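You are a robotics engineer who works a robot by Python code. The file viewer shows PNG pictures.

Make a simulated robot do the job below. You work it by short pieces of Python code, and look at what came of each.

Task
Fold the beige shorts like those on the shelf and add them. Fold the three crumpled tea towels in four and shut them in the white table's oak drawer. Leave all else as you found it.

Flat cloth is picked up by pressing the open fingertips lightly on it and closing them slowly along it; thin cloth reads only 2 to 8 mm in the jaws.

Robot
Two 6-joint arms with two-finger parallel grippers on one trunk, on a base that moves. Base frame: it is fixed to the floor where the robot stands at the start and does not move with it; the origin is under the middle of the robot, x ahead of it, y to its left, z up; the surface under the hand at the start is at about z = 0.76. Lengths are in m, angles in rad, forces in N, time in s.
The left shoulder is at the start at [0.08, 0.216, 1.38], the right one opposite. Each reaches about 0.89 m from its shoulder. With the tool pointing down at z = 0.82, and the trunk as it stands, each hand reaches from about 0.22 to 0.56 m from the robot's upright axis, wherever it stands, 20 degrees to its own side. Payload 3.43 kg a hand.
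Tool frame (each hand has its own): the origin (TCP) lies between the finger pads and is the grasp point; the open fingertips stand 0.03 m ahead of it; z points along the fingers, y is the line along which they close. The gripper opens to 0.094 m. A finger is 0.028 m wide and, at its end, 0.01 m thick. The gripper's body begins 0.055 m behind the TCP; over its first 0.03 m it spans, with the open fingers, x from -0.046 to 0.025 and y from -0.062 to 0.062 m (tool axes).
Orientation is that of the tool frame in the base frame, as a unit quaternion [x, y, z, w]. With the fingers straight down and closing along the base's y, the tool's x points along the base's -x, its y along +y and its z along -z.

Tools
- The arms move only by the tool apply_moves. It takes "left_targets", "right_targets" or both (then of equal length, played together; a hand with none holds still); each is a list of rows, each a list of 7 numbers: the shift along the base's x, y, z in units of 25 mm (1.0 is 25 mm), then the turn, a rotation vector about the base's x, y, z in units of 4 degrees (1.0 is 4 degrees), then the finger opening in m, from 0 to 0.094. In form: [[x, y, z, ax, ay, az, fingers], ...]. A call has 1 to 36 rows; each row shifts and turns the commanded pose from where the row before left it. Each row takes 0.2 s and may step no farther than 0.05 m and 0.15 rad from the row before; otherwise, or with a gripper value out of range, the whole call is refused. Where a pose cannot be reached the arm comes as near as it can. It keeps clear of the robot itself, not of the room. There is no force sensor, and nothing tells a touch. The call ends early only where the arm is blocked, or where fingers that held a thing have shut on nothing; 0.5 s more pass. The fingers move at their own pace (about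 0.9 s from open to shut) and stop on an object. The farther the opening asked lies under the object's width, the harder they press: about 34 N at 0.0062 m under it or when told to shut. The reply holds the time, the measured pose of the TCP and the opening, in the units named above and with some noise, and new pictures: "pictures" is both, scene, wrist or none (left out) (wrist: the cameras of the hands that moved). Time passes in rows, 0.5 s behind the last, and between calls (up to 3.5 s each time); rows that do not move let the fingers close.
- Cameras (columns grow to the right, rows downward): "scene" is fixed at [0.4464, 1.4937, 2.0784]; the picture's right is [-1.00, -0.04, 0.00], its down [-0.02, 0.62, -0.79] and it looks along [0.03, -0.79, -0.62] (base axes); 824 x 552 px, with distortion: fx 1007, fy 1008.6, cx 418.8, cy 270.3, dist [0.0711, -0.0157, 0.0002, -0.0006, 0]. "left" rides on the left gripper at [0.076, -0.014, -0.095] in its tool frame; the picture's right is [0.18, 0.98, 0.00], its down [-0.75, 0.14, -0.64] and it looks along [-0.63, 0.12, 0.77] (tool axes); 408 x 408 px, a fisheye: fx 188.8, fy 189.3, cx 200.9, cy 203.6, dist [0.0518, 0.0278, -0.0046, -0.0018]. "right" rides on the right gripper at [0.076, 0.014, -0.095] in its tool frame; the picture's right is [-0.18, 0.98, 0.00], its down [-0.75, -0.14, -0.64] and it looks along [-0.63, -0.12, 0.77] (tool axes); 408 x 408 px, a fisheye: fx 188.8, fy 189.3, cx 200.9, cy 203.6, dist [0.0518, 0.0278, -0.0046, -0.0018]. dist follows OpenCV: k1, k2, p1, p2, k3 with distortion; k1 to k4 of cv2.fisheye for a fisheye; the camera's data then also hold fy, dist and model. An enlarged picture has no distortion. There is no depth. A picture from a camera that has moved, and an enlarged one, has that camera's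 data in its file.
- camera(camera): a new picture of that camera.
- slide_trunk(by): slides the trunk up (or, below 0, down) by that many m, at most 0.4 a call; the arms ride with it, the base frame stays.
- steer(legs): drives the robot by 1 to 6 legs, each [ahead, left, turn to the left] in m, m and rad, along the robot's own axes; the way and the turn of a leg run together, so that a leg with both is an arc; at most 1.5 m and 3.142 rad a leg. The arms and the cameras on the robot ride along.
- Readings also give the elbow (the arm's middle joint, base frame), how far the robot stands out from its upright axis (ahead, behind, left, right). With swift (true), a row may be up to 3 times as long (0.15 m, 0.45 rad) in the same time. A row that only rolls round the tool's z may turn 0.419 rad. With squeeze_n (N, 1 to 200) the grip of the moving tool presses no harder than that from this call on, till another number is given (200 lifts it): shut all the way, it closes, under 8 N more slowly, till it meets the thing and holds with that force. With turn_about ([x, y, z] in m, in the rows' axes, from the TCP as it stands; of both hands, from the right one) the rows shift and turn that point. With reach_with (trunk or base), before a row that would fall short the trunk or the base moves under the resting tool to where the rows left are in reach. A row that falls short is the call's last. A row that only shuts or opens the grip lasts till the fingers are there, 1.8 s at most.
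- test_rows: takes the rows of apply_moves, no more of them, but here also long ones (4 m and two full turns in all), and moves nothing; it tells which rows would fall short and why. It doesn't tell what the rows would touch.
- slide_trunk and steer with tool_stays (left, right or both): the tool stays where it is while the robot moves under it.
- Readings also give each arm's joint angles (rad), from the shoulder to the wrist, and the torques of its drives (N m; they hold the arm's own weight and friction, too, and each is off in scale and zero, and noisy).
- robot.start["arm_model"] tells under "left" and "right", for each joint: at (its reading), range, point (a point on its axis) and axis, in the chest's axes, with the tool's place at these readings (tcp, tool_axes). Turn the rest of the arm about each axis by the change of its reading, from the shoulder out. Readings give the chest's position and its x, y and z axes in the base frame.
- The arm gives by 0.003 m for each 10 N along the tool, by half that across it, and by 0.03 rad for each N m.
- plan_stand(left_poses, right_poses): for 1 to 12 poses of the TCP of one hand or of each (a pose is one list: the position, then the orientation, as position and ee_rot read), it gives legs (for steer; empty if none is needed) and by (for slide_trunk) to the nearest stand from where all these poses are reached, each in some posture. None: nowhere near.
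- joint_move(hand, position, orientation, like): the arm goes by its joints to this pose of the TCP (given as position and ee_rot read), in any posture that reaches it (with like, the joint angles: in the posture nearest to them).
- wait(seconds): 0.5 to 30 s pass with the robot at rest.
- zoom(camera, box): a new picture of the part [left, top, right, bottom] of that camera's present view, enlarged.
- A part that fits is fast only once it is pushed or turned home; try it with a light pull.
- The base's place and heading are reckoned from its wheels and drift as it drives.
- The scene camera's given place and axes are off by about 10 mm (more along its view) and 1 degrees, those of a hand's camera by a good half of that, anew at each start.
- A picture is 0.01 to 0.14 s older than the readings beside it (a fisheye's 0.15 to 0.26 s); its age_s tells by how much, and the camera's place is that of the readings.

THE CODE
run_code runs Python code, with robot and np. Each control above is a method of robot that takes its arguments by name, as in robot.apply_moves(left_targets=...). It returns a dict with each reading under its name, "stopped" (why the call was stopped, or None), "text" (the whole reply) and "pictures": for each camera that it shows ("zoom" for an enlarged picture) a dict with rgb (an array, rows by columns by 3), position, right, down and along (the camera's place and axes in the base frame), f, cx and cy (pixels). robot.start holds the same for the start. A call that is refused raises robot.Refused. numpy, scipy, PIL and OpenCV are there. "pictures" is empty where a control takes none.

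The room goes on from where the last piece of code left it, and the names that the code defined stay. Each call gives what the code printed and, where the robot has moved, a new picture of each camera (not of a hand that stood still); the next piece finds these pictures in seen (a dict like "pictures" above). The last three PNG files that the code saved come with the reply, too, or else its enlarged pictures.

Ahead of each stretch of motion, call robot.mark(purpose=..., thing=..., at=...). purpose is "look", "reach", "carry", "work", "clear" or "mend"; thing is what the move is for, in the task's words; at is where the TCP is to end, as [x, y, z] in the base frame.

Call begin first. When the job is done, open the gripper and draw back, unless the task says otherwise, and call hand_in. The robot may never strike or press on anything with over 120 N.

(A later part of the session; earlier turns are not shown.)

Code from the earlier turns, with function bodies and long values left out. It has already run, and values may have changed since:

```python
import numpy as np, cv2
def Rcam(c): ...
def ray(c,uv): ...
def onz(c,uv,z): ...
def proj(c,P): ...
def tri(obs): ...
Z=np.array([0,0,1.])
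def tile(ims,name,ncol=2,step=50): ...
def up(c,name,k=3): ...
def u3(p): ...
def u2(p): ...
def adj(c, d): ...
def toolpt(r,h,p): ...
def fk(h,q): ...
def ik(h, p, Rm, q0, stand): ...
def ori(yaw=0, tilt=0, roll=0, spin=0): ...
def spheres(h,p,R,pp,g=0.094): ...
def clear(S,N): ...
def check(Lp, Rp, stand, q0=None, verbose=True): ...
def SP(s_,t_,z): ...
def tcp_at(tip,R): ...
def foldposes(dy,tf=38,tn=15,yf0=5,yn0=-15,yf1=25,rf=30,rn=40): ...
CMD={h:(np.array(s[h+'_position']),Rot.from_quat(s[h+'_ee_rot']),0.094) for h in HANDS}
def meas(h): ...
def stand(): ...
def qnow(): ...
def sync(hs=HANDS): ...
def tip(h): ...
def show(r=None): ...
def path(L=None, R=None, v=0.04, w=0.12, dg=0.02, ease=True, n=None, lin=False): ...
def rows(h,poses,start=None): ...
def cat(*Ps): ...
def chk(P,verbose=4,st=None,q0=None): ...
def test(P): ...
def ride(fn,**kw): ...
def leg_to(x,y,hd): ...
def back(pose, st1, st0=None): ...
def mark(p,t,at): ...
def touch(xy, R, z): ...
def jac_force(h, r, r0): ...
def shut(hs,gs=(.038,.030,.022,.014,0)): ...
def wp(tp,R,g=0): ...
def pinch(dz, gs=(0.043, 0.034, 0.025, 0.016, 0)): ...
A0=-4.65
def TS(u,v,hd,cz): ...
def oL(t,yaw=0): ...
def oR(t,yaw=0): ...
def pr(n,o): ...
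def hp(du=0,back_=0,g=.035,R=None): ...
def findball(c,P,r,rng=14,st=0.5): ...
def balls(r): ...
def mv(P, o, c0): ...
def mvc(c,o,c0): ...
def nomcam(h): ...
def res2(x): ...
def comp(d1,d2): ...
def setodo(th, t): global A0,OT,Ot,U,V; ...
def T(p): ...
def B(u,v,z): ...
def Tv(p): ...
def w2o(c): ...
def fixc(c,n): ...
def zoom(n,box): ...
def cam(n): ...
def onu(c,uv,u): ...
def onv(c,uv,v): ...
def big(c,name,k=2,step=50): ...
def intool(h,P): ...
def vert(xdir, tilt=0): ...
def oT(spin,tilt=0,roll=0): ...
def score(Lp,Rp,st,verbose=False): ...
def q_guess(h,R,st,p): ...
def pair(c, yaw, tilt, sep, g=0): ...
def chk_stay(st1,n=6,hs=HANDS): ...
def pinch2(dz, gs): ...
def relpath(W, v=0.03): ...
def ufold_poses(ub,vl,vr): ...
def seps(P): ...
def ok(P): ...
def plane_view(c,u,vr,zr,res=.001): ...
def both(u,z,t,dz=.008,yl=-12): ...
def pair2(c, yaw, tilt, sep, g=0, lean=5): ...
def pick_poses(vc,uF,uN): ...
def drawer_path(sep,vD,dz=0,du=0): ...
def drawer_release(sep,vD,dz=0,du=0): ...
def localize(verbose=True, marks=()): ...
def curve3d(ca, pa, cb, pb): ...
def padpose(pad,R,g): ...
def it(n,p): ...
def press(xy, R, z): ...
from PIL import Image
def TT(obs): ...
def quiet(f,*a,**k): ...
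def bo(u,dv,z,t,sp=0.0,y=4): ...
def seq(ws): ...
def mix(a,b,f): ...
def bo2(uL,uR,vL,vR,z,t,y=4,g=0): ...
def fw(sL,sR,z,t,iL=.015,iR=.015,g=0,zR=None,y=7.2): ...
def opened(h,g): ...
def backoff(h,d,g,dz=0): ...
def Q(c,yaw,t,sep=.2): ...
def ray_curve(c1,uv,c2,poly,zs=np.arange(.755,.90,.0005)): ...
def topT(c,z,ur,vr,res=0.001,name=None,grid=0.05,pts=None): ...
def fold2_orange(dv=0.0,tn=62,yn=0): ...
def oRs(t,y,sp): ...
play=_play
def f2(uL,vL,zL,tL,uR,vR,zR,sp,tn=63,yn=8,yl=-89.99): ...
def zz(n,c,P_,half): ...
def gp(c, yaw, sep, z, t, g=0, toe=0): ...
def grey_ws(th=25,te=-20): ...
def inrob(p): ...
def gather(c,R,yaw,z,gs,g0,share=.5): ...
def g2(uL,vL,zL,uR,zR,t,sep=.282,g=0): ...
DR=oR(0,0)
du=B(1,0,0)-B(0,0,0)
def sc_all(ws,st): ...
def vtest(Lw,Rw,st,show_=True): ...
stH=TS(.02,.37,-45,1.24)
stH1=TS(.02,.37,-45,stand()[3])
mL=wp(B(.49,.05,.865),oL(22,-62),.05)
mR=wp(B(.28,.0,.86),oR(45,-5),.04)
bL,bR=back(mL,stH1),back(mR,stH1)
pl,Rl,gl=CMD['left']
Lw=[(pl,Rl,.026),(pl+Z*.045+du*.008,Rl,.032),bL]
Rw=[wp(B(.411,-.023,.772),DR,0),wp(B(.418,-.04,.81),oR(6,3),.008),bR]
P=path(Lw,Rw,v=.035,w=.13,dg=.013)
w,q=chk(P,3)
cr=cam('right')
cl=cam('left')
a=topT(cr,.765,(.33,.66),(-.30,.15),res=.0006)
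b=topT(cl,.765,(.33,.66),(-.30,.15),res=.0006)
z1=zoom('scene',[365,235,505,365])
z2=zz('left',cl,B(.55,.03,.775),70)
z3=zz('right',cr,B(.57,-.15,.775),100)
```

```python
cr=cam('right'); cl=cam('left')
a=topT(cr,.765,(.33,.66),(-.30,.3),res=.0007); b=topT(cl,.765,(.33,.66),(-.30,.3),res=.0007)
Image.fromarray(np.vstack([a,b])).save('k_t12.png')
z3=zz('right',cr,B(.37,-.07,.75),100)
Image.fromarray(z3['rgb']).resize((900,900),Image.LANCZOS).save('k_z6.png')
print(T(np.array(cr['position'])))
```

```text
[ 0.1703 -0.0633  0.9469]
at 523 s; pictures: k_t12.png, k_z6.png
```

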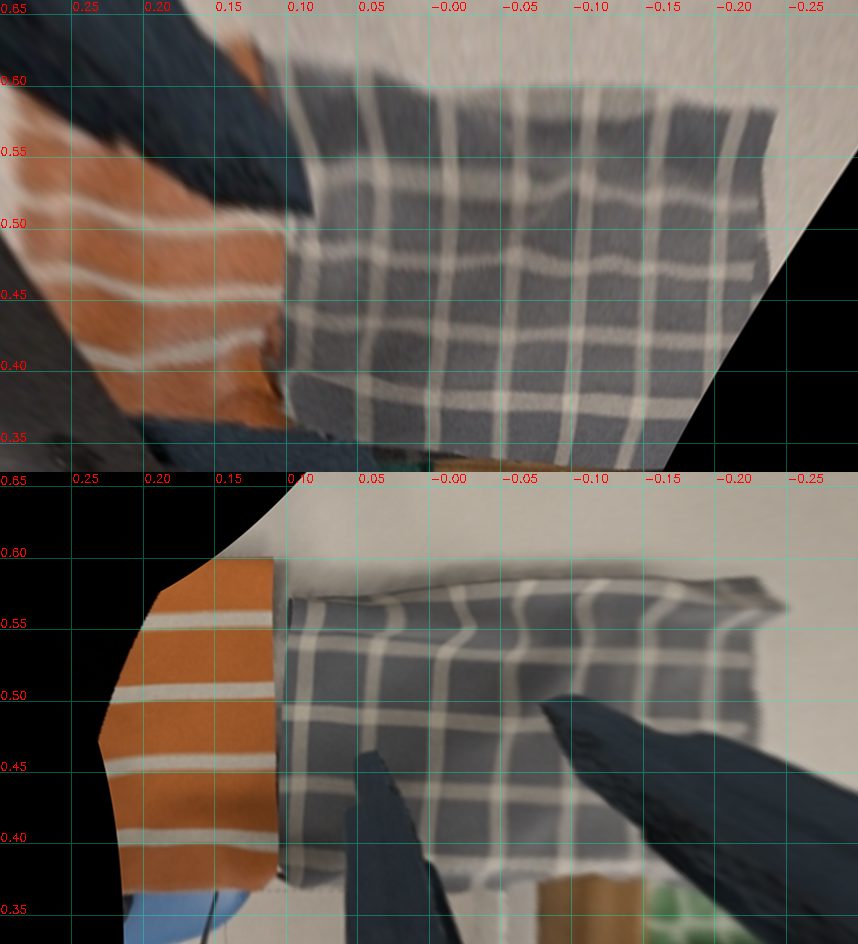

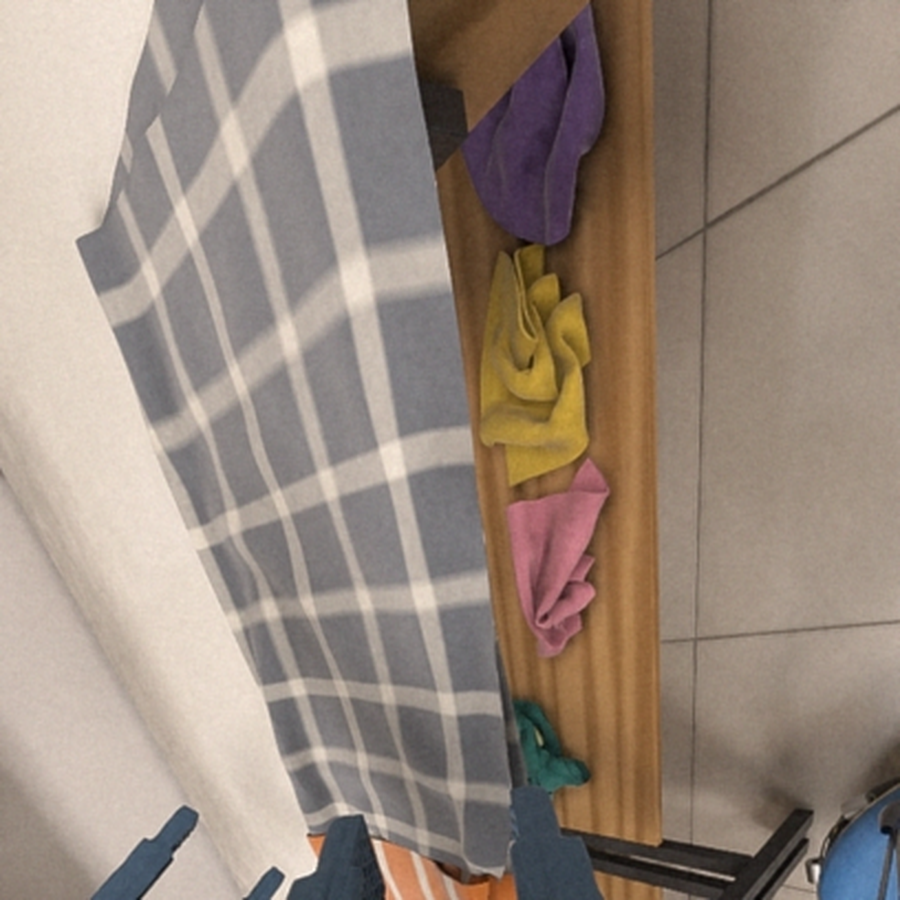

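```python
RF2=oL(0,-89.99); RN3=oR(63,8)
Lw=[wp(B(.535,-.02,.845),oL(10,-78),.066),wp(B(.561,-.066,.80),RF2,.072)]
Rw=[wp(B(.295,-.055,.80),oR(56,3),.048),wp(B(.330,-.092,.758),RN3,.056)]
P=path(Lw,Rw,v=.03,w=.12)
w,q=chk(P,3)
if w>0 and ok(P):
    mark('reach','grey tea towel',Lw[-1][0])
    play(P); show()
    cr=cam('right'); cl=cam('left')
    a2=zz('right',cr,B(.36,-.08,.755),85); a3=zz('left',cl,B(.56,-.068,.765),110)
    Image.fromarray(np.hstack([a2['rgb'],a3['rgb']])).resize((1632,816),Image.LANCZOS).save('k_z7.png')
    topT(cl,.765,(.40,.66),(-.27,.12),res=.0005,name='k_t13.png')
```

```text
0 l e0.000 q[-0.18  0.34  1.93  0.05 -1.91 -1.69] dq0.07 m0.10 (0.108, 'table', 'upper') | r e0.000 q[-0.13 -0.22  2.34  0.42 -1.42 -2.07] dq0.06 m0.23 (0.163, 'grey', 'finger') | arms 0.172 body/finger
 3 l e0.000 q[-0.2   0.62  1.41  0.06 -1.88 -1.93] dq0.20 m0.13 (0.095, 'grey', 'finger') | r e0.000 q[ 0.13 -0.16  2.    0.82 -1.27 -2.58] dq0.17 m0.43 (0.124, 'dr_left', 'cam') | arms 0.220 body/finger
 6 l e0.000 q[-0.22  0.89  0.77 -0.   -1.66 -2.12] dq0.15 m0.34 (0.057, 'grey', 'finger') | r e0.000 q[ 0.17 -0.02  1.67  1.03 -1.2  -2.85] dq0.06 m0.15 (0.062, 'dr_left', 'cam') | arms 0.211 body/finger
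rows 7 worst 0.014
t 525.2 stopped None stand [ 0.0472  0.3739 -0.858   1.2412]
left p [ 0.5566 -0.0965  0.8305] T [ 0.5605 -0.0659  0.8305] err [-0.5  0.2  0.5] rot [ 0.1  0.1 -0.1] g 0.0722 q [-0.23  0.89  0.78  0.   -1.67 -2.12] tq [ 0.83 16.48  8.7  -0.07 -0.05  0.13]
right p [ 0.298  -0.1109  0.7713] T [ 0.3032 -0.0958  0.7713] err [-0.3 -0.1 -0.3] rot [-0.1  0.   0.2] g 0.055 q [ 0.19 -0.03  1.67  1.03 -1.22 -2.86] tq [-0.21  8.95  7.94  0.95  0.39 -0.06]
at 525 s; pictures: scene, right, left, k_z7.png, k_t13.png
```

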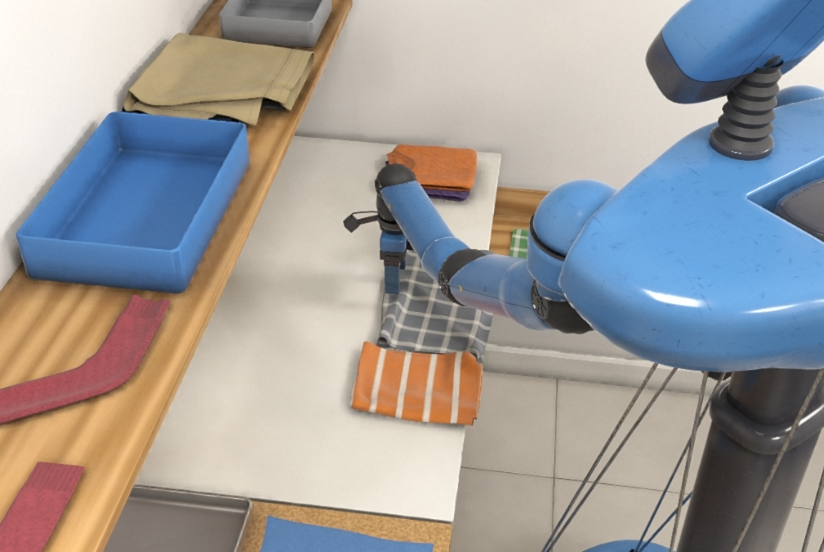

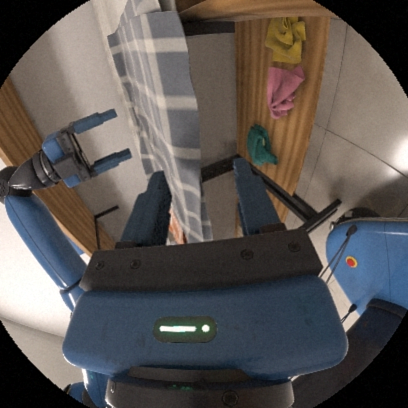

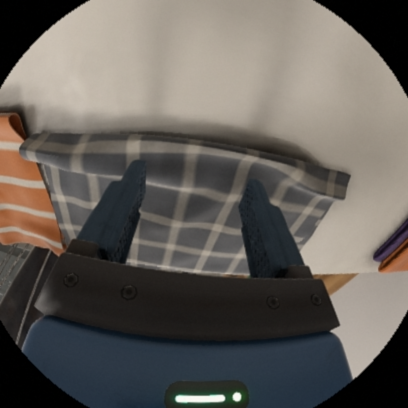

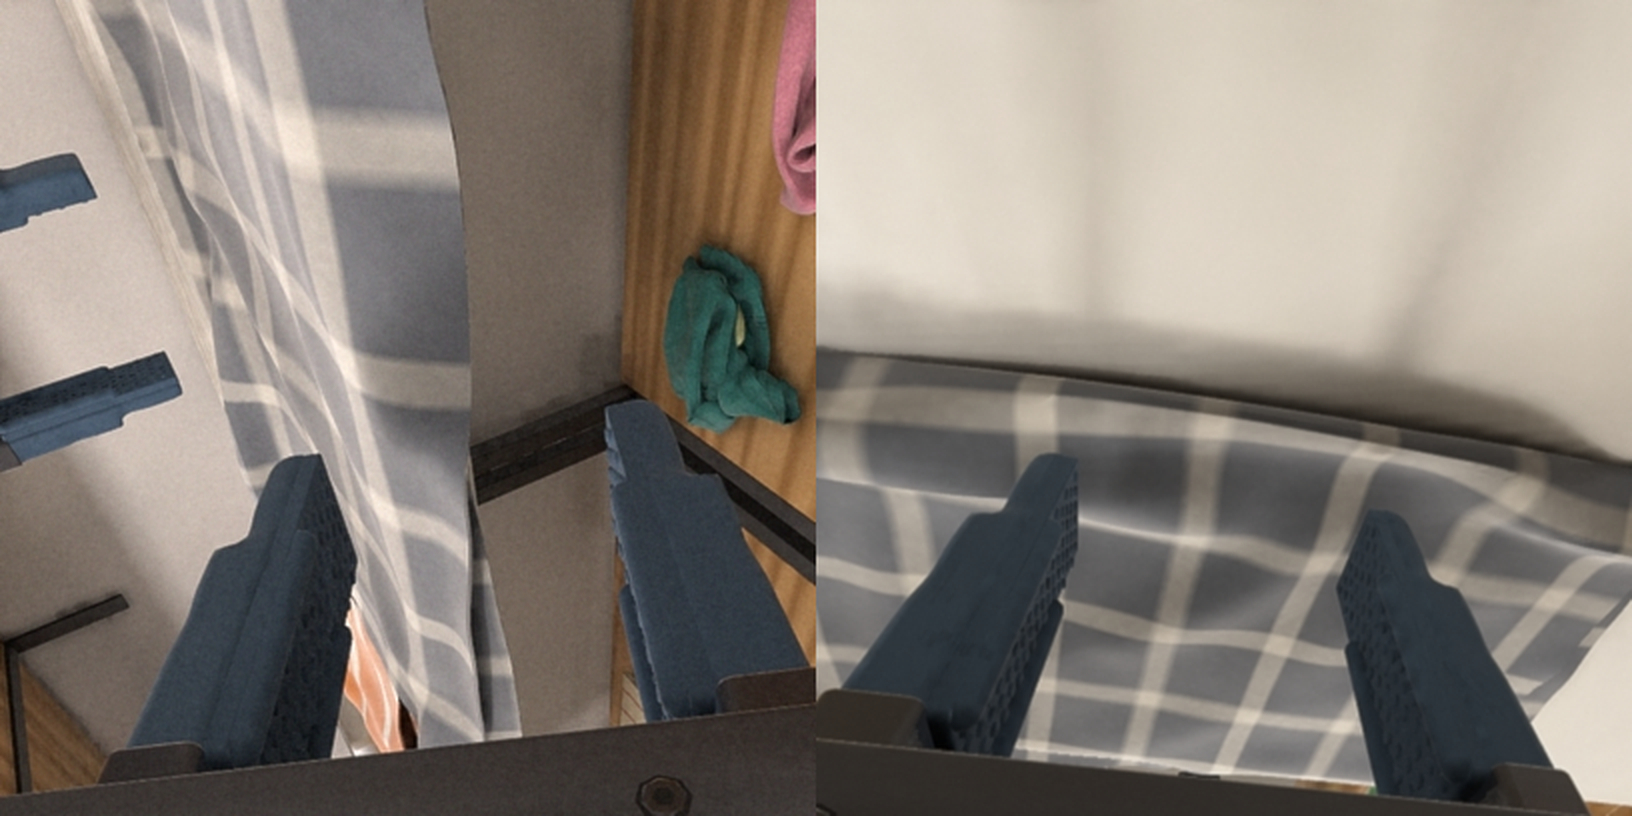

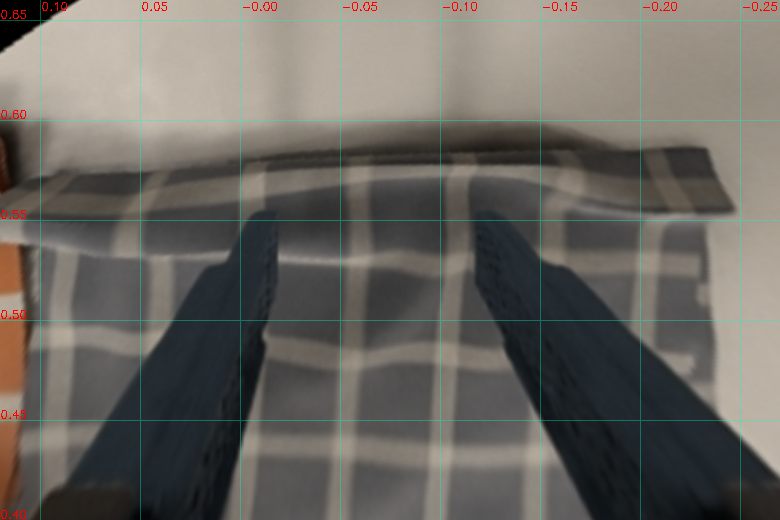

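```python
k=408/816
for px in [(430,30),(455,150),(468,300),(470,400),(471,470),(470,600)]:
    print('top',px,np.round(T(np.ravel(onu(a2,(px[0]*k,px[1]*k),.362))),4))
for px in [(490,560),(510,660),(520,735)]:
    print('low',px,np.round(T(np.ravel(onu(a2,(px[0]*k,px[1]*k),.368))),4))
mark('work','grey tea towel',B(.561,-.068,.76))
P=path([wp(B(.561,-.068,.783),RF2,.072),wp(B(.561,-.068,.7600),RF2,.072)],None,v=.016)
w,q=chk(P,verbose=100)
if w>0 and ok(P):
    play(P); show()
    cl=cam('left'); a3=zz('left',cl,tip('left'),100)
    Image.fromarray(a3['rgb']).resize((816,816),Image.LANCZOS).save('k_z8.png')
```

```text
top (430, 30) [ 0.362  -0.1626  0.7384]
top (455, 150) [ 0.362  -0.1428  0.7363]
top (468, 300) [ 0.362  -0.1122  0.7375]
top (470, 400) [ 0.362  -0.0872  0.7404]
top (471, 470) [ 0.362  -0.0664  0.7428]
top (470, 600) [ 0.362  -0.0187  0.7495]
low (490, 560) [ 0.368  -0.025   0.7384]
low (510, 660) [0.368  0.0277 0.7359]
low (520, 735) [0.368  0.0783 0.7358]
 0 l e0.000 q[-0.22  0.9   0.75 -0.   -1.64 -2.12] dq0.03 m0.36 (0.053, 'grey', 'finger') | r e0.000 q[ 0.17 -0.02  1.67  1.03 -1.2  -2.85] dq0.02 m0.15 (0.062, 'dr_left', 'cam') | arms 0.208 body/finger
 4 l e0.000 q[-0.22  0.93  0.57 -0.   -1.5  -2.12] dq0.02 m0.51 (0.017, 'grey', 'finger') | r e0.000 q[ 0.17 -0.02  1.67  1.03 -1.2  -2.85] dq0.00 m0.15 (0.062, 'dr_left', 'cam') | arms 0.194 body/finger
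rows 5 worst 0.017
t 526.6 stopped None stand [ 0.0472  0.3738 -0.858   1.2414]
left p [ 0.5564 -0.0993  0.7928] T [ 0.5605 -0.0687  0.7928] err [-0.6 -0.6  2.8] rot [-0.1 -0.1 -0.1] g 0.0722 q [-0.23  0.92  0.59  0.   -1.51 -2.11] tq [ 0.49 14.53  6.15 -0.13  0.25  0.11]
right p [ 0.2975 -0.1106  0.7718] T [ 0.3027 -0.0955  0.7718] err [-0.8  0.2  0.2] rot [-0.1 -0.1  0.1] g 0.055 q [ 0.19 -0.03  1.67  1.03 -1.22 -2.86] tq [ 0.34  8.87  7.49  1.03  0.36 -0.15]
at 527 s; pictures: scene, left, k_z8.png
```

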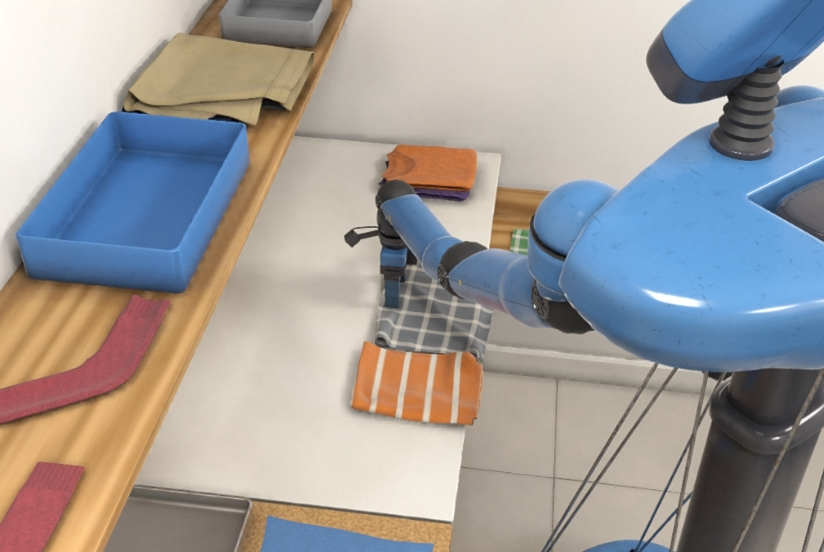

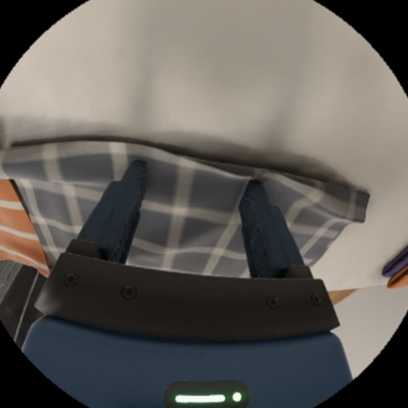

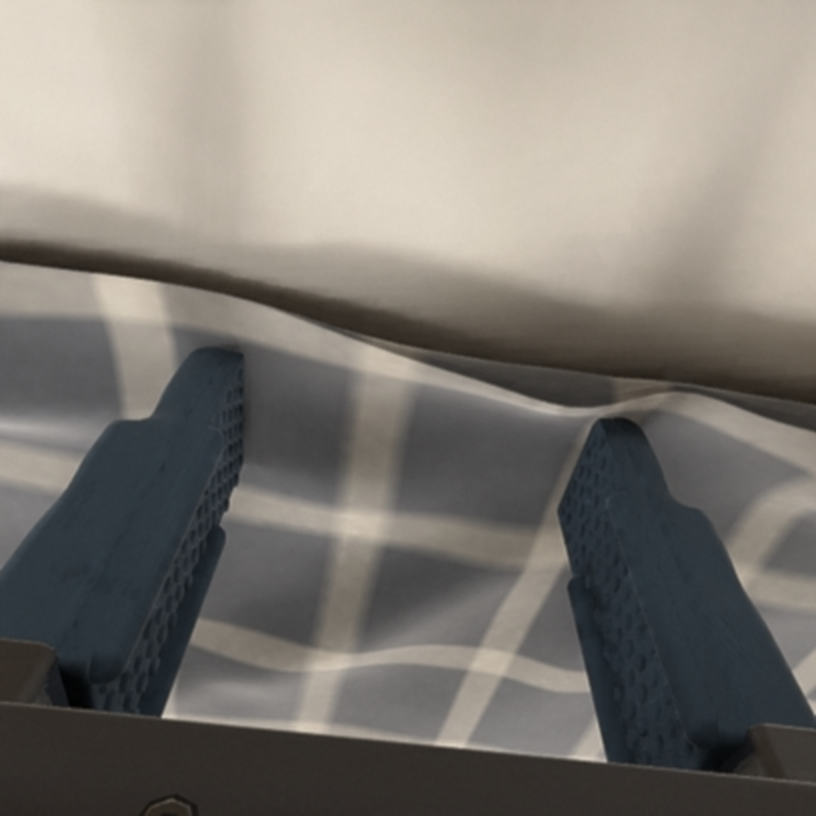

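```python
play(pinch2({'left':.0005},(.058,.044,.030,.016,0))); show()
cr=cam('right'); cl=cam('left')
a2=zz('right',cr,B(.36,-.08,.755),85); a3=zz('left',cl,tip('left'),80)
Image.fromarray(np.hstack([a2['rgb'],a3['rgb']])).resize((1632,816),Image.LANCZOS).save('k_z9.png')
zs=zoom('scene',[330,220,510,440])
Image.fromarray(topT(zs,.765,(.33,.70),(-.30,.32),res=.0006)).save('k_t14.png')
```

```text
t 534.7 stopped None stand [ 0.0472  0.3738 -0.858   1.2412]
left p [ 0.5567 -0.099   0.7924] T [ 0.5608 -0.0684  0.7924] err [-0.3 -0.3  2.9] rot [ 0.1 -0.2 -0.1] g 0.0065 q [-0.24  0.92  0.6  -0.   -1.52 -2.11] tq [-0.1  14.05  5.98  0.1   0.01  0.1 ]
right p [ 0.2977 -0.1107  0.7716] T [ 0.3029 -0.0956  0.7716] err [-0.6  0.1 -0. ] rot [-0.1 -0.1  0.1] g 0.055 q [ 0.19 -0.03  1.67  1.03 -1.22 -2.86] tq [ 0.23  8.58  7.65  1.02  0.33 -0.08]
at 535 s; pictures: scene, left, k_z9.png, k_t14.png
```

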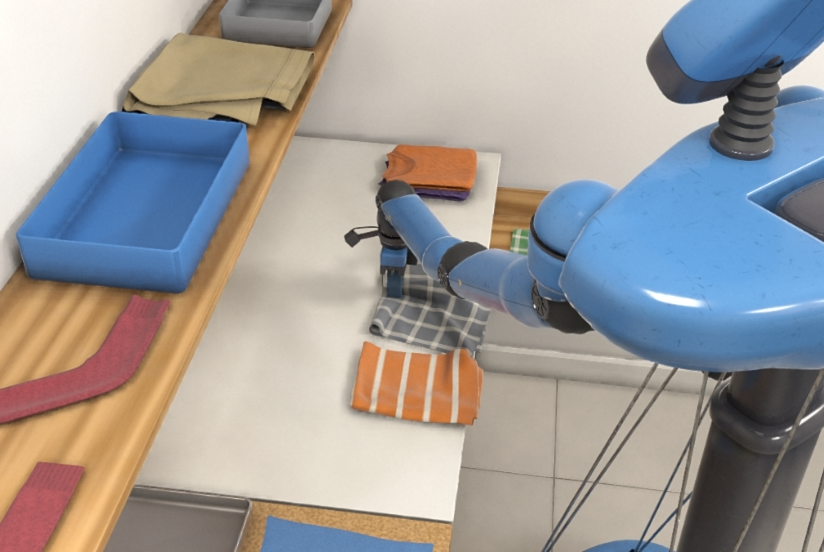

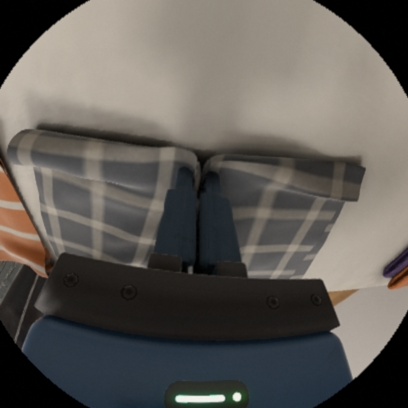

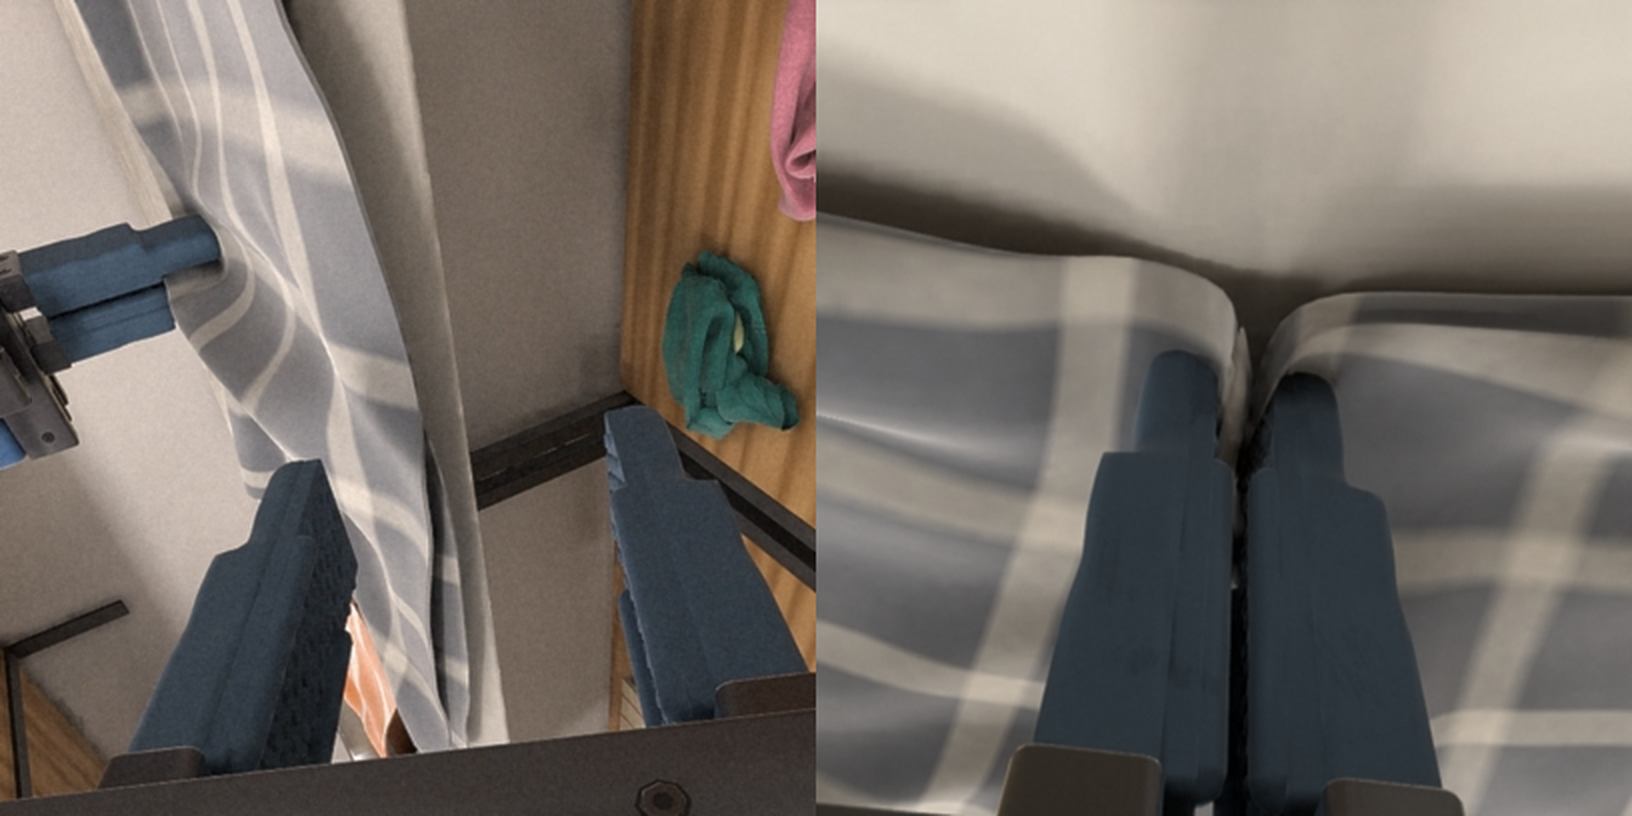

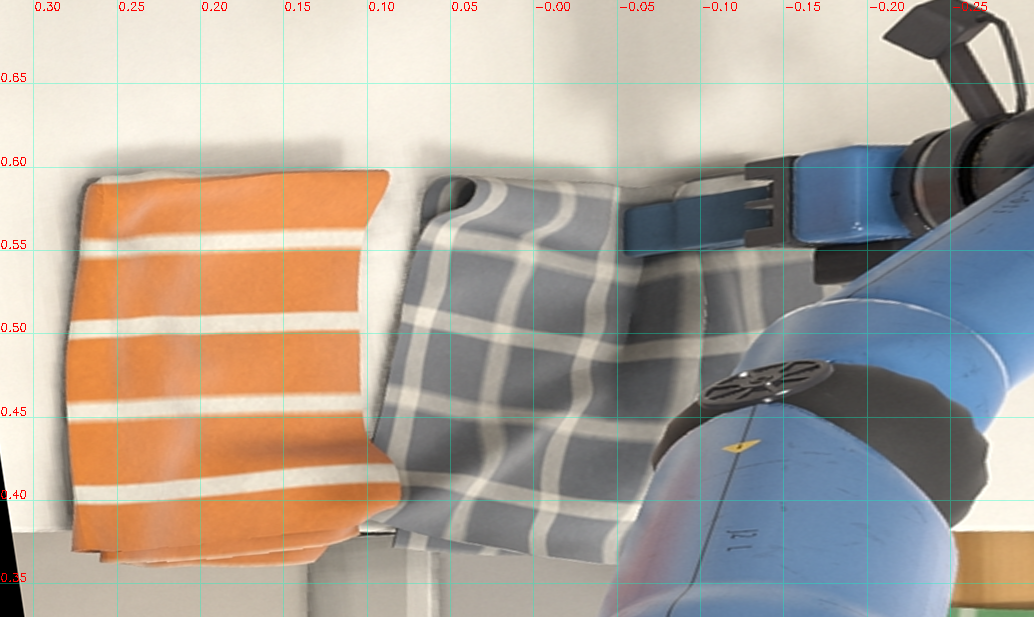

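```python
P=path([wp(B(.557,-.068,.767),RF2,0),wp(B(.544,-.068,.768),RF2,0)],[CMD['right'],wp(B(.337,-.093,.757),RN3,.06)],v=.007,w=.05)
w,q=chk(P,verbose=100)
if w>0 and ok(P):
    play(P); show()
    cr=cam('right'); cl=cam('left')
    a2=zz('right',cr,B(.37,-.08,.755),85); a3=zz('left',cl,tip('left'),80)
    Image.fromarray(np.hstack([a2['rgb'],a3['rgb']])).resize((1632,816),Image.LANCZOS).save('k_z10.png')
    zs=zoom('scene',[330,220,510,440])
    Image.fromarray(topT(zs,.765,(.33,.70),(-.30,.32),res=.0006)).save('k_t15.png')
```

```text
0 l e0.000 q[-0.22  0.92  0.59 -0.   -1.51 -2.12] dq0.01 m0.49 (0.02, 'grey', 'finger') | r e0.000 q[ 0.17 -0.02  1.67  1.03 -1.2  -2.85] dq0.02 m0.15 (0.062, 'dr_left', 'cam') | arms 0.194 body/finger
 4 l e0.000 q[-0.25  0.86  0.72 -0.   -1.59 -2.1 ] dq0.02 m0.42 (0.025, 'grey', 'finger') | r e0.000 q[ 0.15 -0.01  1.65  1.02 -1.18 -2.85] dq0.01 m0.16 (0.06, 'dr_left', 'cam') | arms 0.174 body/finger
rows 5 worst 0.02
t 536.1 stopped None stand [ 0.0472  0.3738 -0.858   1.2412]
left p [ 0.5395 -0.0974  0.7979] T [ 0.5435 -0.0678  0.7979] err [-0.5  0.2 -0.1] rot [ 0.2 -0.1 -0.1] g 0.004 q [-0.26  0.86  0.74 -0.   -1.6  -2.09] tq [ 0.62 16.54  7.93  0.01 -0.08  0.09]
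right p [ 0.3046 -0.1125  0.7702] T [ 0.3099 -0.097   0.7702] err [-0.6 -0.2 -0.4] rot [-0.   0.   0.1] g 0.059 q [ 0.17 -0.01  1.66  1.03 -1.2  -2.86] tq [ 0.03  9.22  7.7   1.03  0.33 -0.12]
at 536 s; pictures: scene, right, left, k_z10.png, k_t15.png
```

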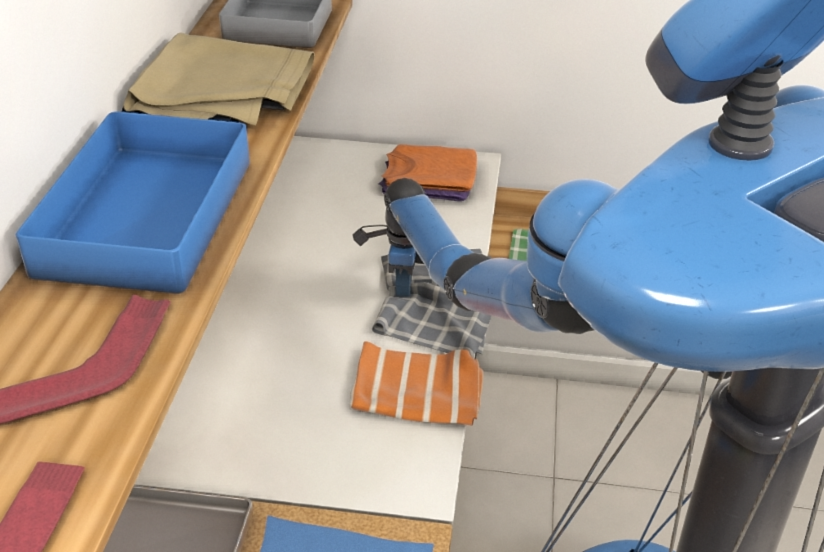

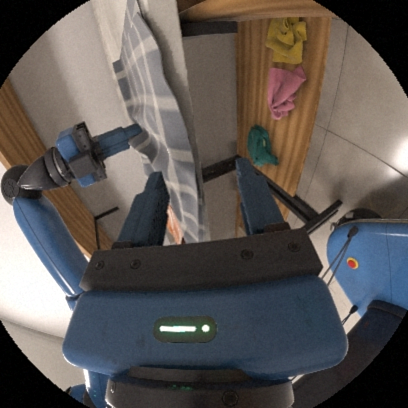

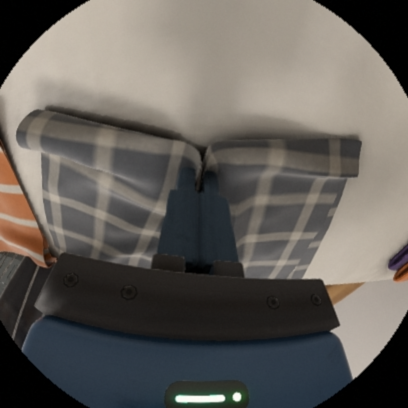

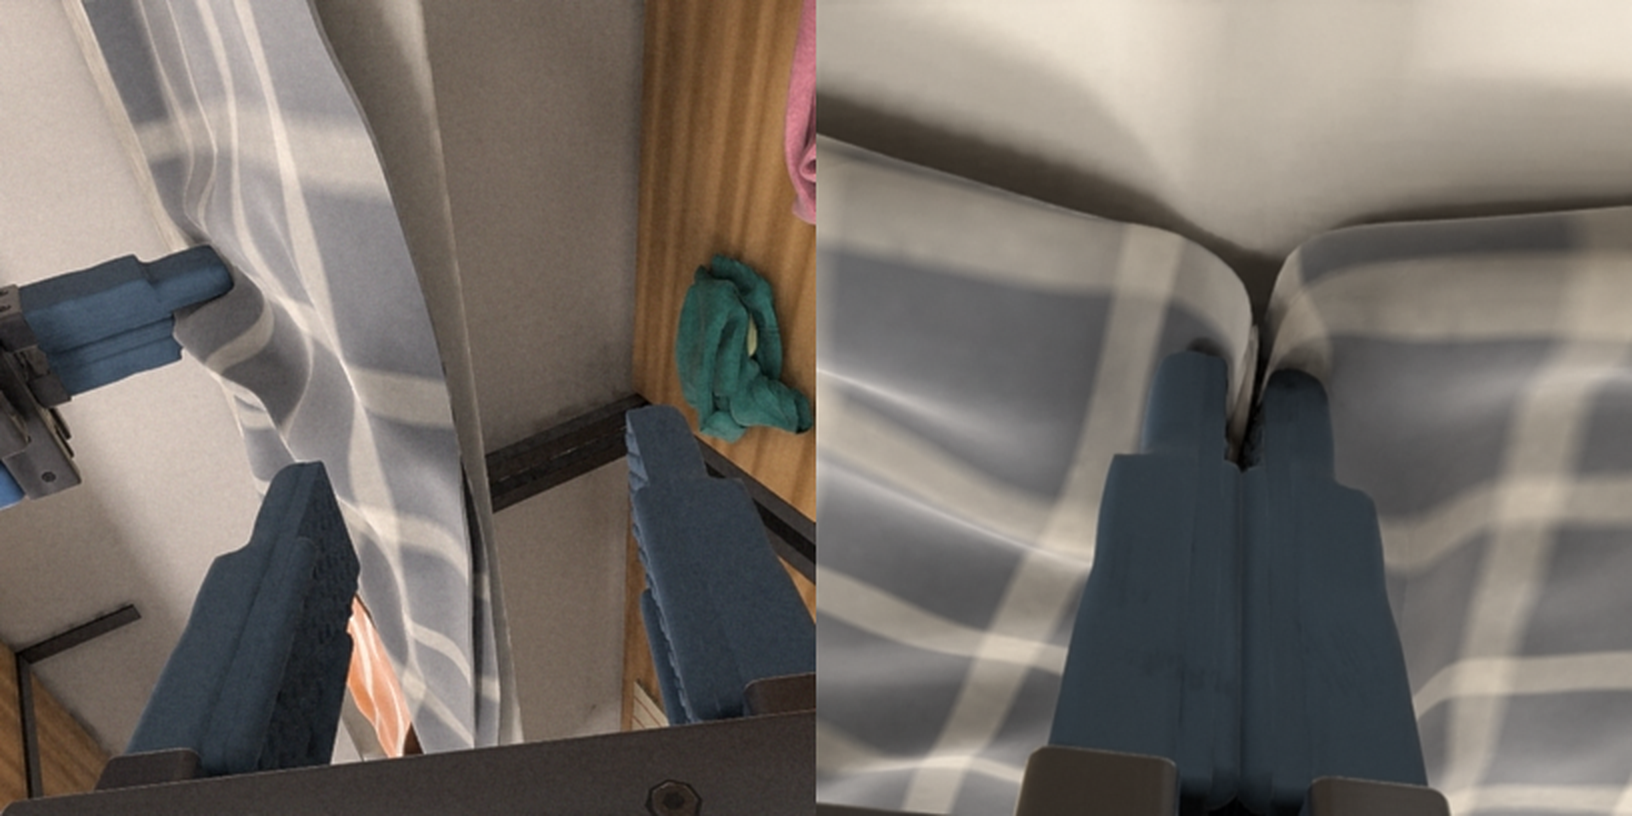

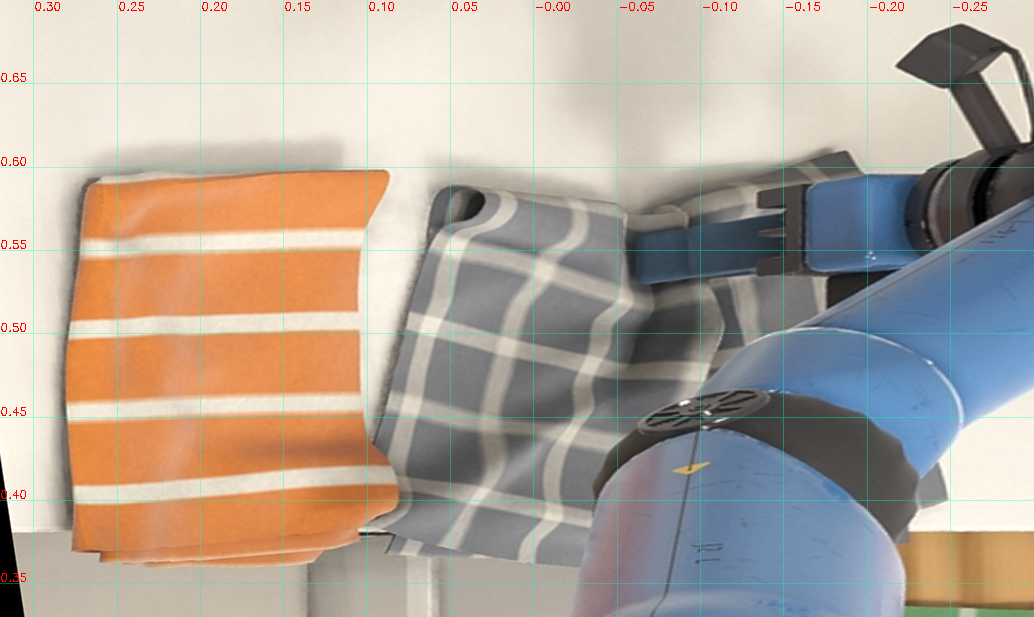

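```python
k=408/816
for px in [(385,170),(420,280),(445,370),(458,440),(468,520),(473,600)]:
    print('top',px,[np.round(T(np.ravel(onu(a2,(px[0]*k,px[1]*k),u_))),4) for u_ in (.356,.364)])
for px in [(478,530),(490,600),(498,690)]:
    print('low',px,np.round(T(np.ravel(onu(a2,(px[0]*k,px[1]*k),.367))),4))
for px in [(424,20),(455,270),(490,490),(520,730)]:
    print('slab lower edge',px,np.round(T(np.ravel(onu(a2,(px[0]*k,px[1]*k),.382))),4))
for px in [(345,20),(365,110)]:
    print('slab upper edge',px,np.round(T(np.ravel(onu(a2,(px[0]*k,px[1]*k),.382))),4))
a4=zz('right',cr,B(.37,-.075,.75),36); Image.fromarray(a4['rgb']).resize((816,816),Image.LANCZOS).save('k_z11.png')
a5=zz('left',cl,B(.38,-.17,.76),45); Image.fromarray(a5['rgb']).resize((816,816),Image.LANCZOS).save('k_z12.png')
```

```text
top (385, 170) [array([ 0.356 , -0.1496,  0.7567]), array([ 0.364 , -0.1472,  0.7539])]
top (420, 280) [array([ 0.356 , -0.1292,  0.7539]), array([ 0.364 , -0.1256,  0.7509])]
top (445, 370) [array([ 0.356 , -0.1089,  0.7519]), array([ 0.364 , -0.1041,  0.7488])]
top (458, 440) [array([ 0.356 , -0.0906,  0.7516]), array([ 0.364 , -0.0848,  0.7485])]
top (468, 520) [array([ 0.356 , -0.0664,  0.7525]), array([ 0.364 , -0.0591,  0.7495])]
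top (473, 600) [array([ 0.356 , -0.0378,  0.7552]), array([ 0.364 , -0.0288,  0.7523])]
low (478, 530) [ 0.367  -0.0514  0.7459]
low (490, 600) [ 0.367  -0.0221  0.7457]
low (498, 690) [0.367  0.0232 0.7482]
slab lower edge (424, 20) [ 0.382  -0.1646  0.7342]
slab lower edge (455, 270) [ 0.382  -0.117   0.7352]
slab lower edge (490, 490) [ 0.382  -0.0503  0.7341]
slab lower edge (520, 730) [0.382  0.0784 0.7358]
slab upper edge (345, 20) [ 0.382  -0.1674  0.7497]
slab upper edge (365, 110) [ 0.382  -0.153   0.7493]
at 536 s; pictures: k_z11.png, k_z12.png
```

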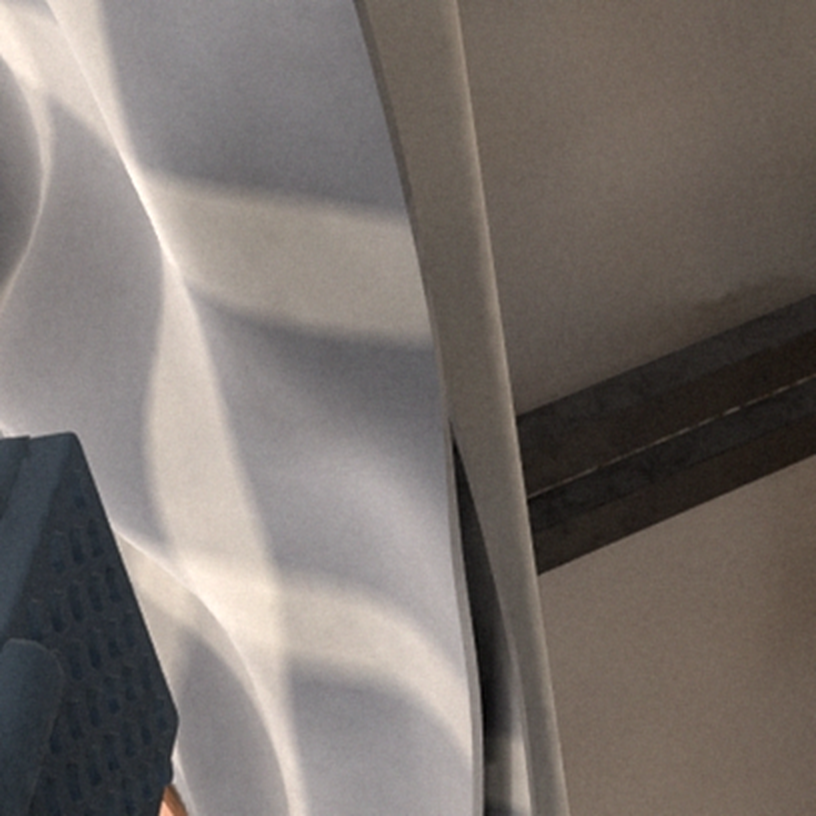

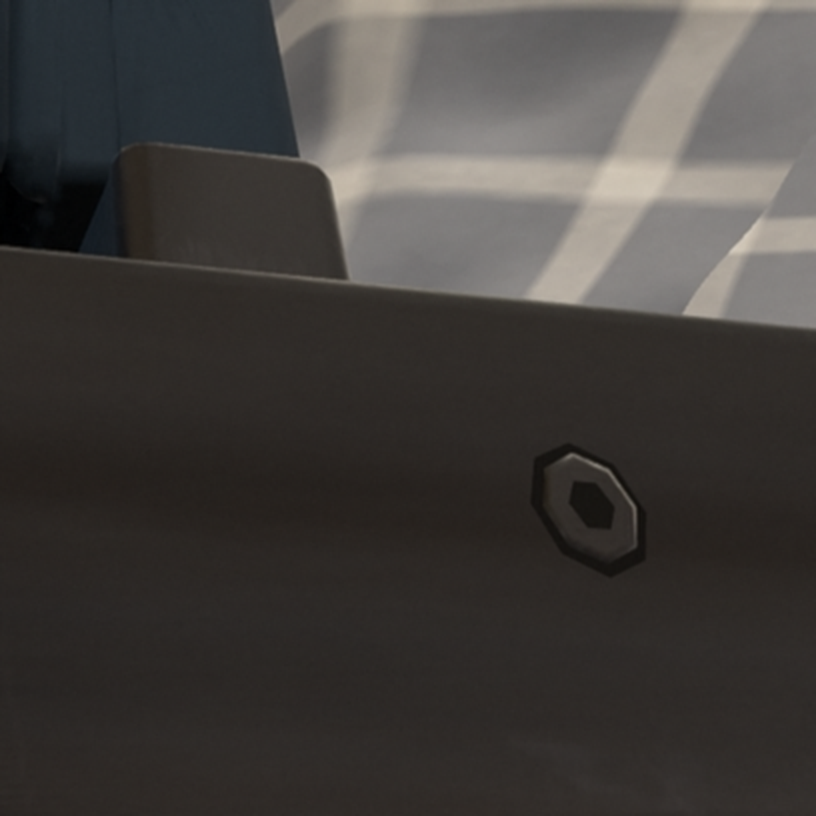

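```python
vN=-.085
mark('work','grey tea towel',B(.39,vN,.778))
R_=[wp(B(.3656,vN-.004,.7507),RN3,.06),wp(B(.3900,vN,.7537),RN3,.06)]
P=path(None,R_,v=.016)
R2=[wp(B(.3885,vN,.7585),RN3,.05),wp(B(.3865,vN,.7640),RN3,.04),wp(B(.3845,vN,.7695),RN3,.03),wp(B(.3835,vN,.7745),RN3,.022),wp(B(.3845,vN,.7785),RN3,.018)]
P['right']=list(P['right'])+R2
w,q=chk(P,verbose=2)
if w>0 and ok(P):
    play(P); show()
    cr=cam('right'); a2=zz('right',cr,tip('right'),45)
    Image.fromarray(a2['rgb']).resize((816,816),Image.LANCZOS).save('k_z13.png')
```

```text
0 l e0.000 q[-0.25  0.86  0.72 -0.   -1.59 -2.1 ] dq0.01 m0.42 (0.025, 'grey', 'finger') | r e0.000 q[ 0.14 -0.    1.63  1.02 -1.17 -2.84] dq0.03 m0.16 (0.058, 'dr_left', 'cam') | arms 0.169 body/finger
 2 l e0.000 q[-0.25  0.86  0.72 -0.   -1.59 -2.1 ] dq0.00 m0.42 (0.025, 'grey', 'finger') | r e0.000 q[ 0.07  0.04  1.58  1.01 -1.1  -2.82] dq0.04 m0.18 (0.041, 'grey', 'finger') | arms 0.146 body/finger
 4 l e0.000 q[-0.25  0.86  0.72 -0.   -1.59 -2.1 ] dq0.00 m0.42 (0.025, 'grey', 'finger') | r e0.000 q[ 0.03  0.07  1.55  0.99 -1.06 -2.79] dq0.01 m0.21 (0.031, 'grey', 'finger') | arms 0.128 body/finger
 6 l e0.000 q[-0.25  0.86  0.72 -0.   -1.59 -2.1 ] dq0.00 m0.42 (0.025, 'grey', 'finger') | r e0.000 q[ 0.03  0.06  1.59  0.98 -1.09 -2.76] dq0.02 m0.24 (0.037, 'grey', 'finger') | arms 0.134 body/finger
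 8 l e0.000 q[-0.25  0.86  0.72 -0.   -1.59 -2.1 ] dq0.00 m0.42 (0.025, 'grey', 'finger') | r e0.000 q[ 0.04  0.05  1.63  0.97 -1.11 -2.74] dq0.02 m0.27 (0.04, 'grey', 'finger') | arms 0.139 body/finger
 9 l e0.000 q[-0.25  0.86  0.72 -0.   -1.59 -2.1 ] dq0.00 m0.42 (0.025, 'grey', 'finger') | r e0.000 q[ 0.04  0.05  1.64  0.96 -1.12 -2.72] dq0.01 m0.28 (0.04, 'grey', 'finger') | arms 0.138 body/finger
rows 10 worst 0.024
t 538.5 stopped None stand [ 0.0472  0.3738 -0.858   1.2412]
left p [ 0.5399 -0.0975  0.7978] T [ 0.5439 -0.0679  0.7978] err [-0.1  0.1 -0.2] rot [ 0.2 -0.  -0.1] g 0.004 q [-0.26  0.86  0.73 -0.   -1.6  -2.09] tq [ 0.78 16.04  8.13 -0.09 -0.04  0.11]
right p [ 0.3532 -0.1075  0.7916] T [ 0.3581 -0.0891  0.7916] err [ 0.1 -0.4 -0.5] rot [-0.  -0.2  0.2] g 0.0181 q [ 0.05  0.05  1.65  0.97 -1.13 -2.74] tq [ 0.09 10.34  7.71  0.95  0.41 -0.1 ]
at 539 s; pictures: scene, right, k_z13.png
```

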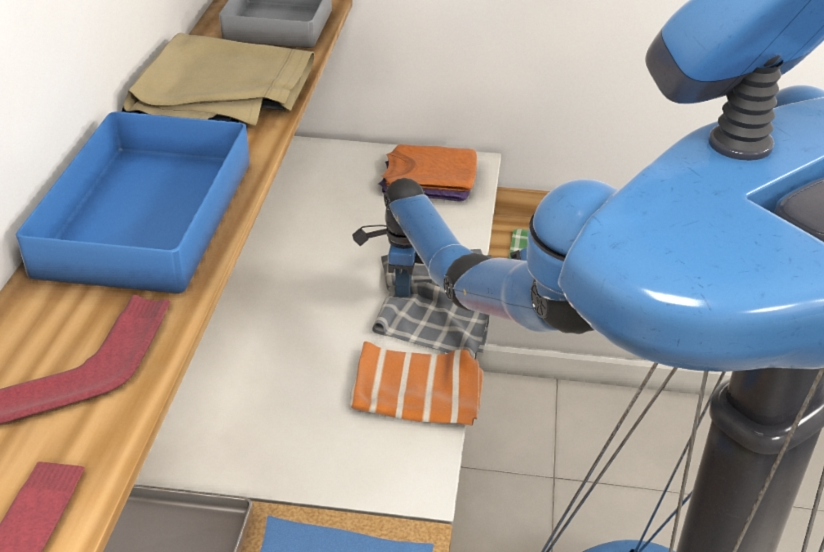

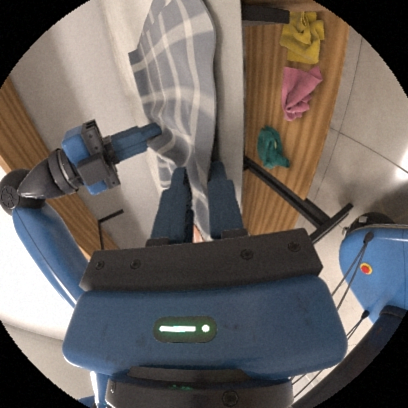

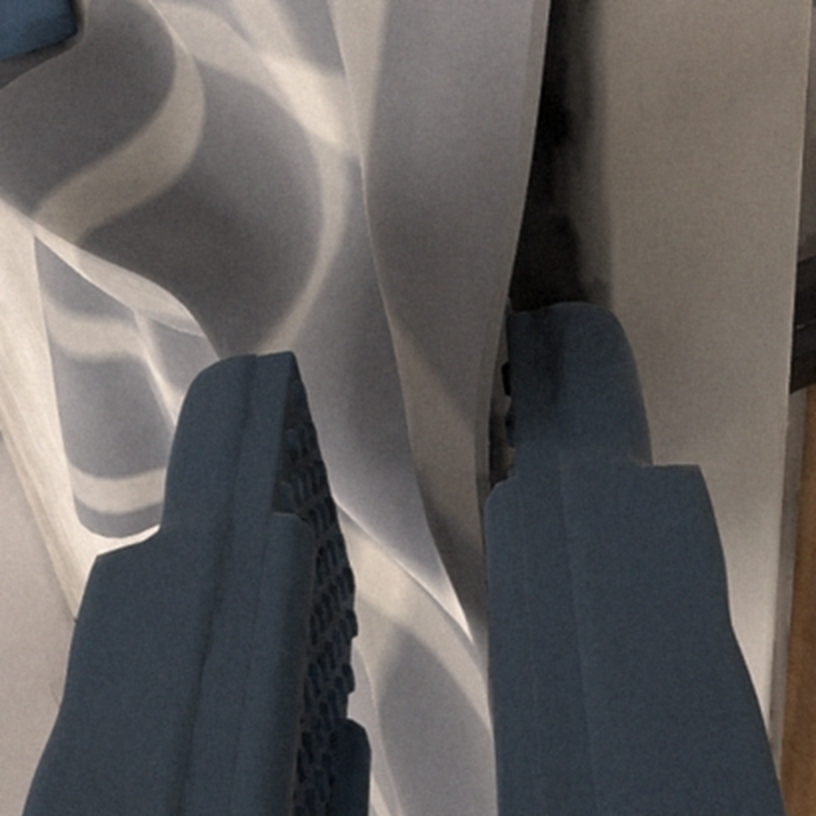

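```python
P={'right':[wp(B(.3905,vN+.001,.778),RN3,.014),wp(B(.392,vN+.001,.776),RN3,.014),wp(B(.392,vN+.001,.776),RN3,0)]}
play(P); show()
cr=cam('right'); a2=zz('right',cr,tip('right'),45)
Image.fromarray(a2['rgb']).resize((816,816),Image.LANCZOS).save('k_z14.png')
```

```text
t 539.9 stopped None stand [ 0.0472  0.3738 -0.858   1.2412]
left p [ 0.5398 -0.0975  0.7978] T [ 0.5438 -0.0679  0.7978] err [-0.2  0.1 -0.2] rot [ 0.2 -0.  -0.1] g 0.004 q [-0.26  0.86  0.73 -0.   -1.6  -2.09] tq [ 0.8  16.12  8.25 -0.09 -0.02  0.11]
right p [ 0.3603 -0.1072  0.7897] T [ 0.3652 -0.0884  0.7897] err [-0.4 -0.6  0.1] rot [-0.  -0.2  0.2] g 0.0027 q [ 0.04  0.06  1.63  0.97 -1.12 -2.73] tq [ 0.06 10.68  7.98  0.96  0.49 -0.14]
at 540 s; pictures: scene, right, k_z14.png
```

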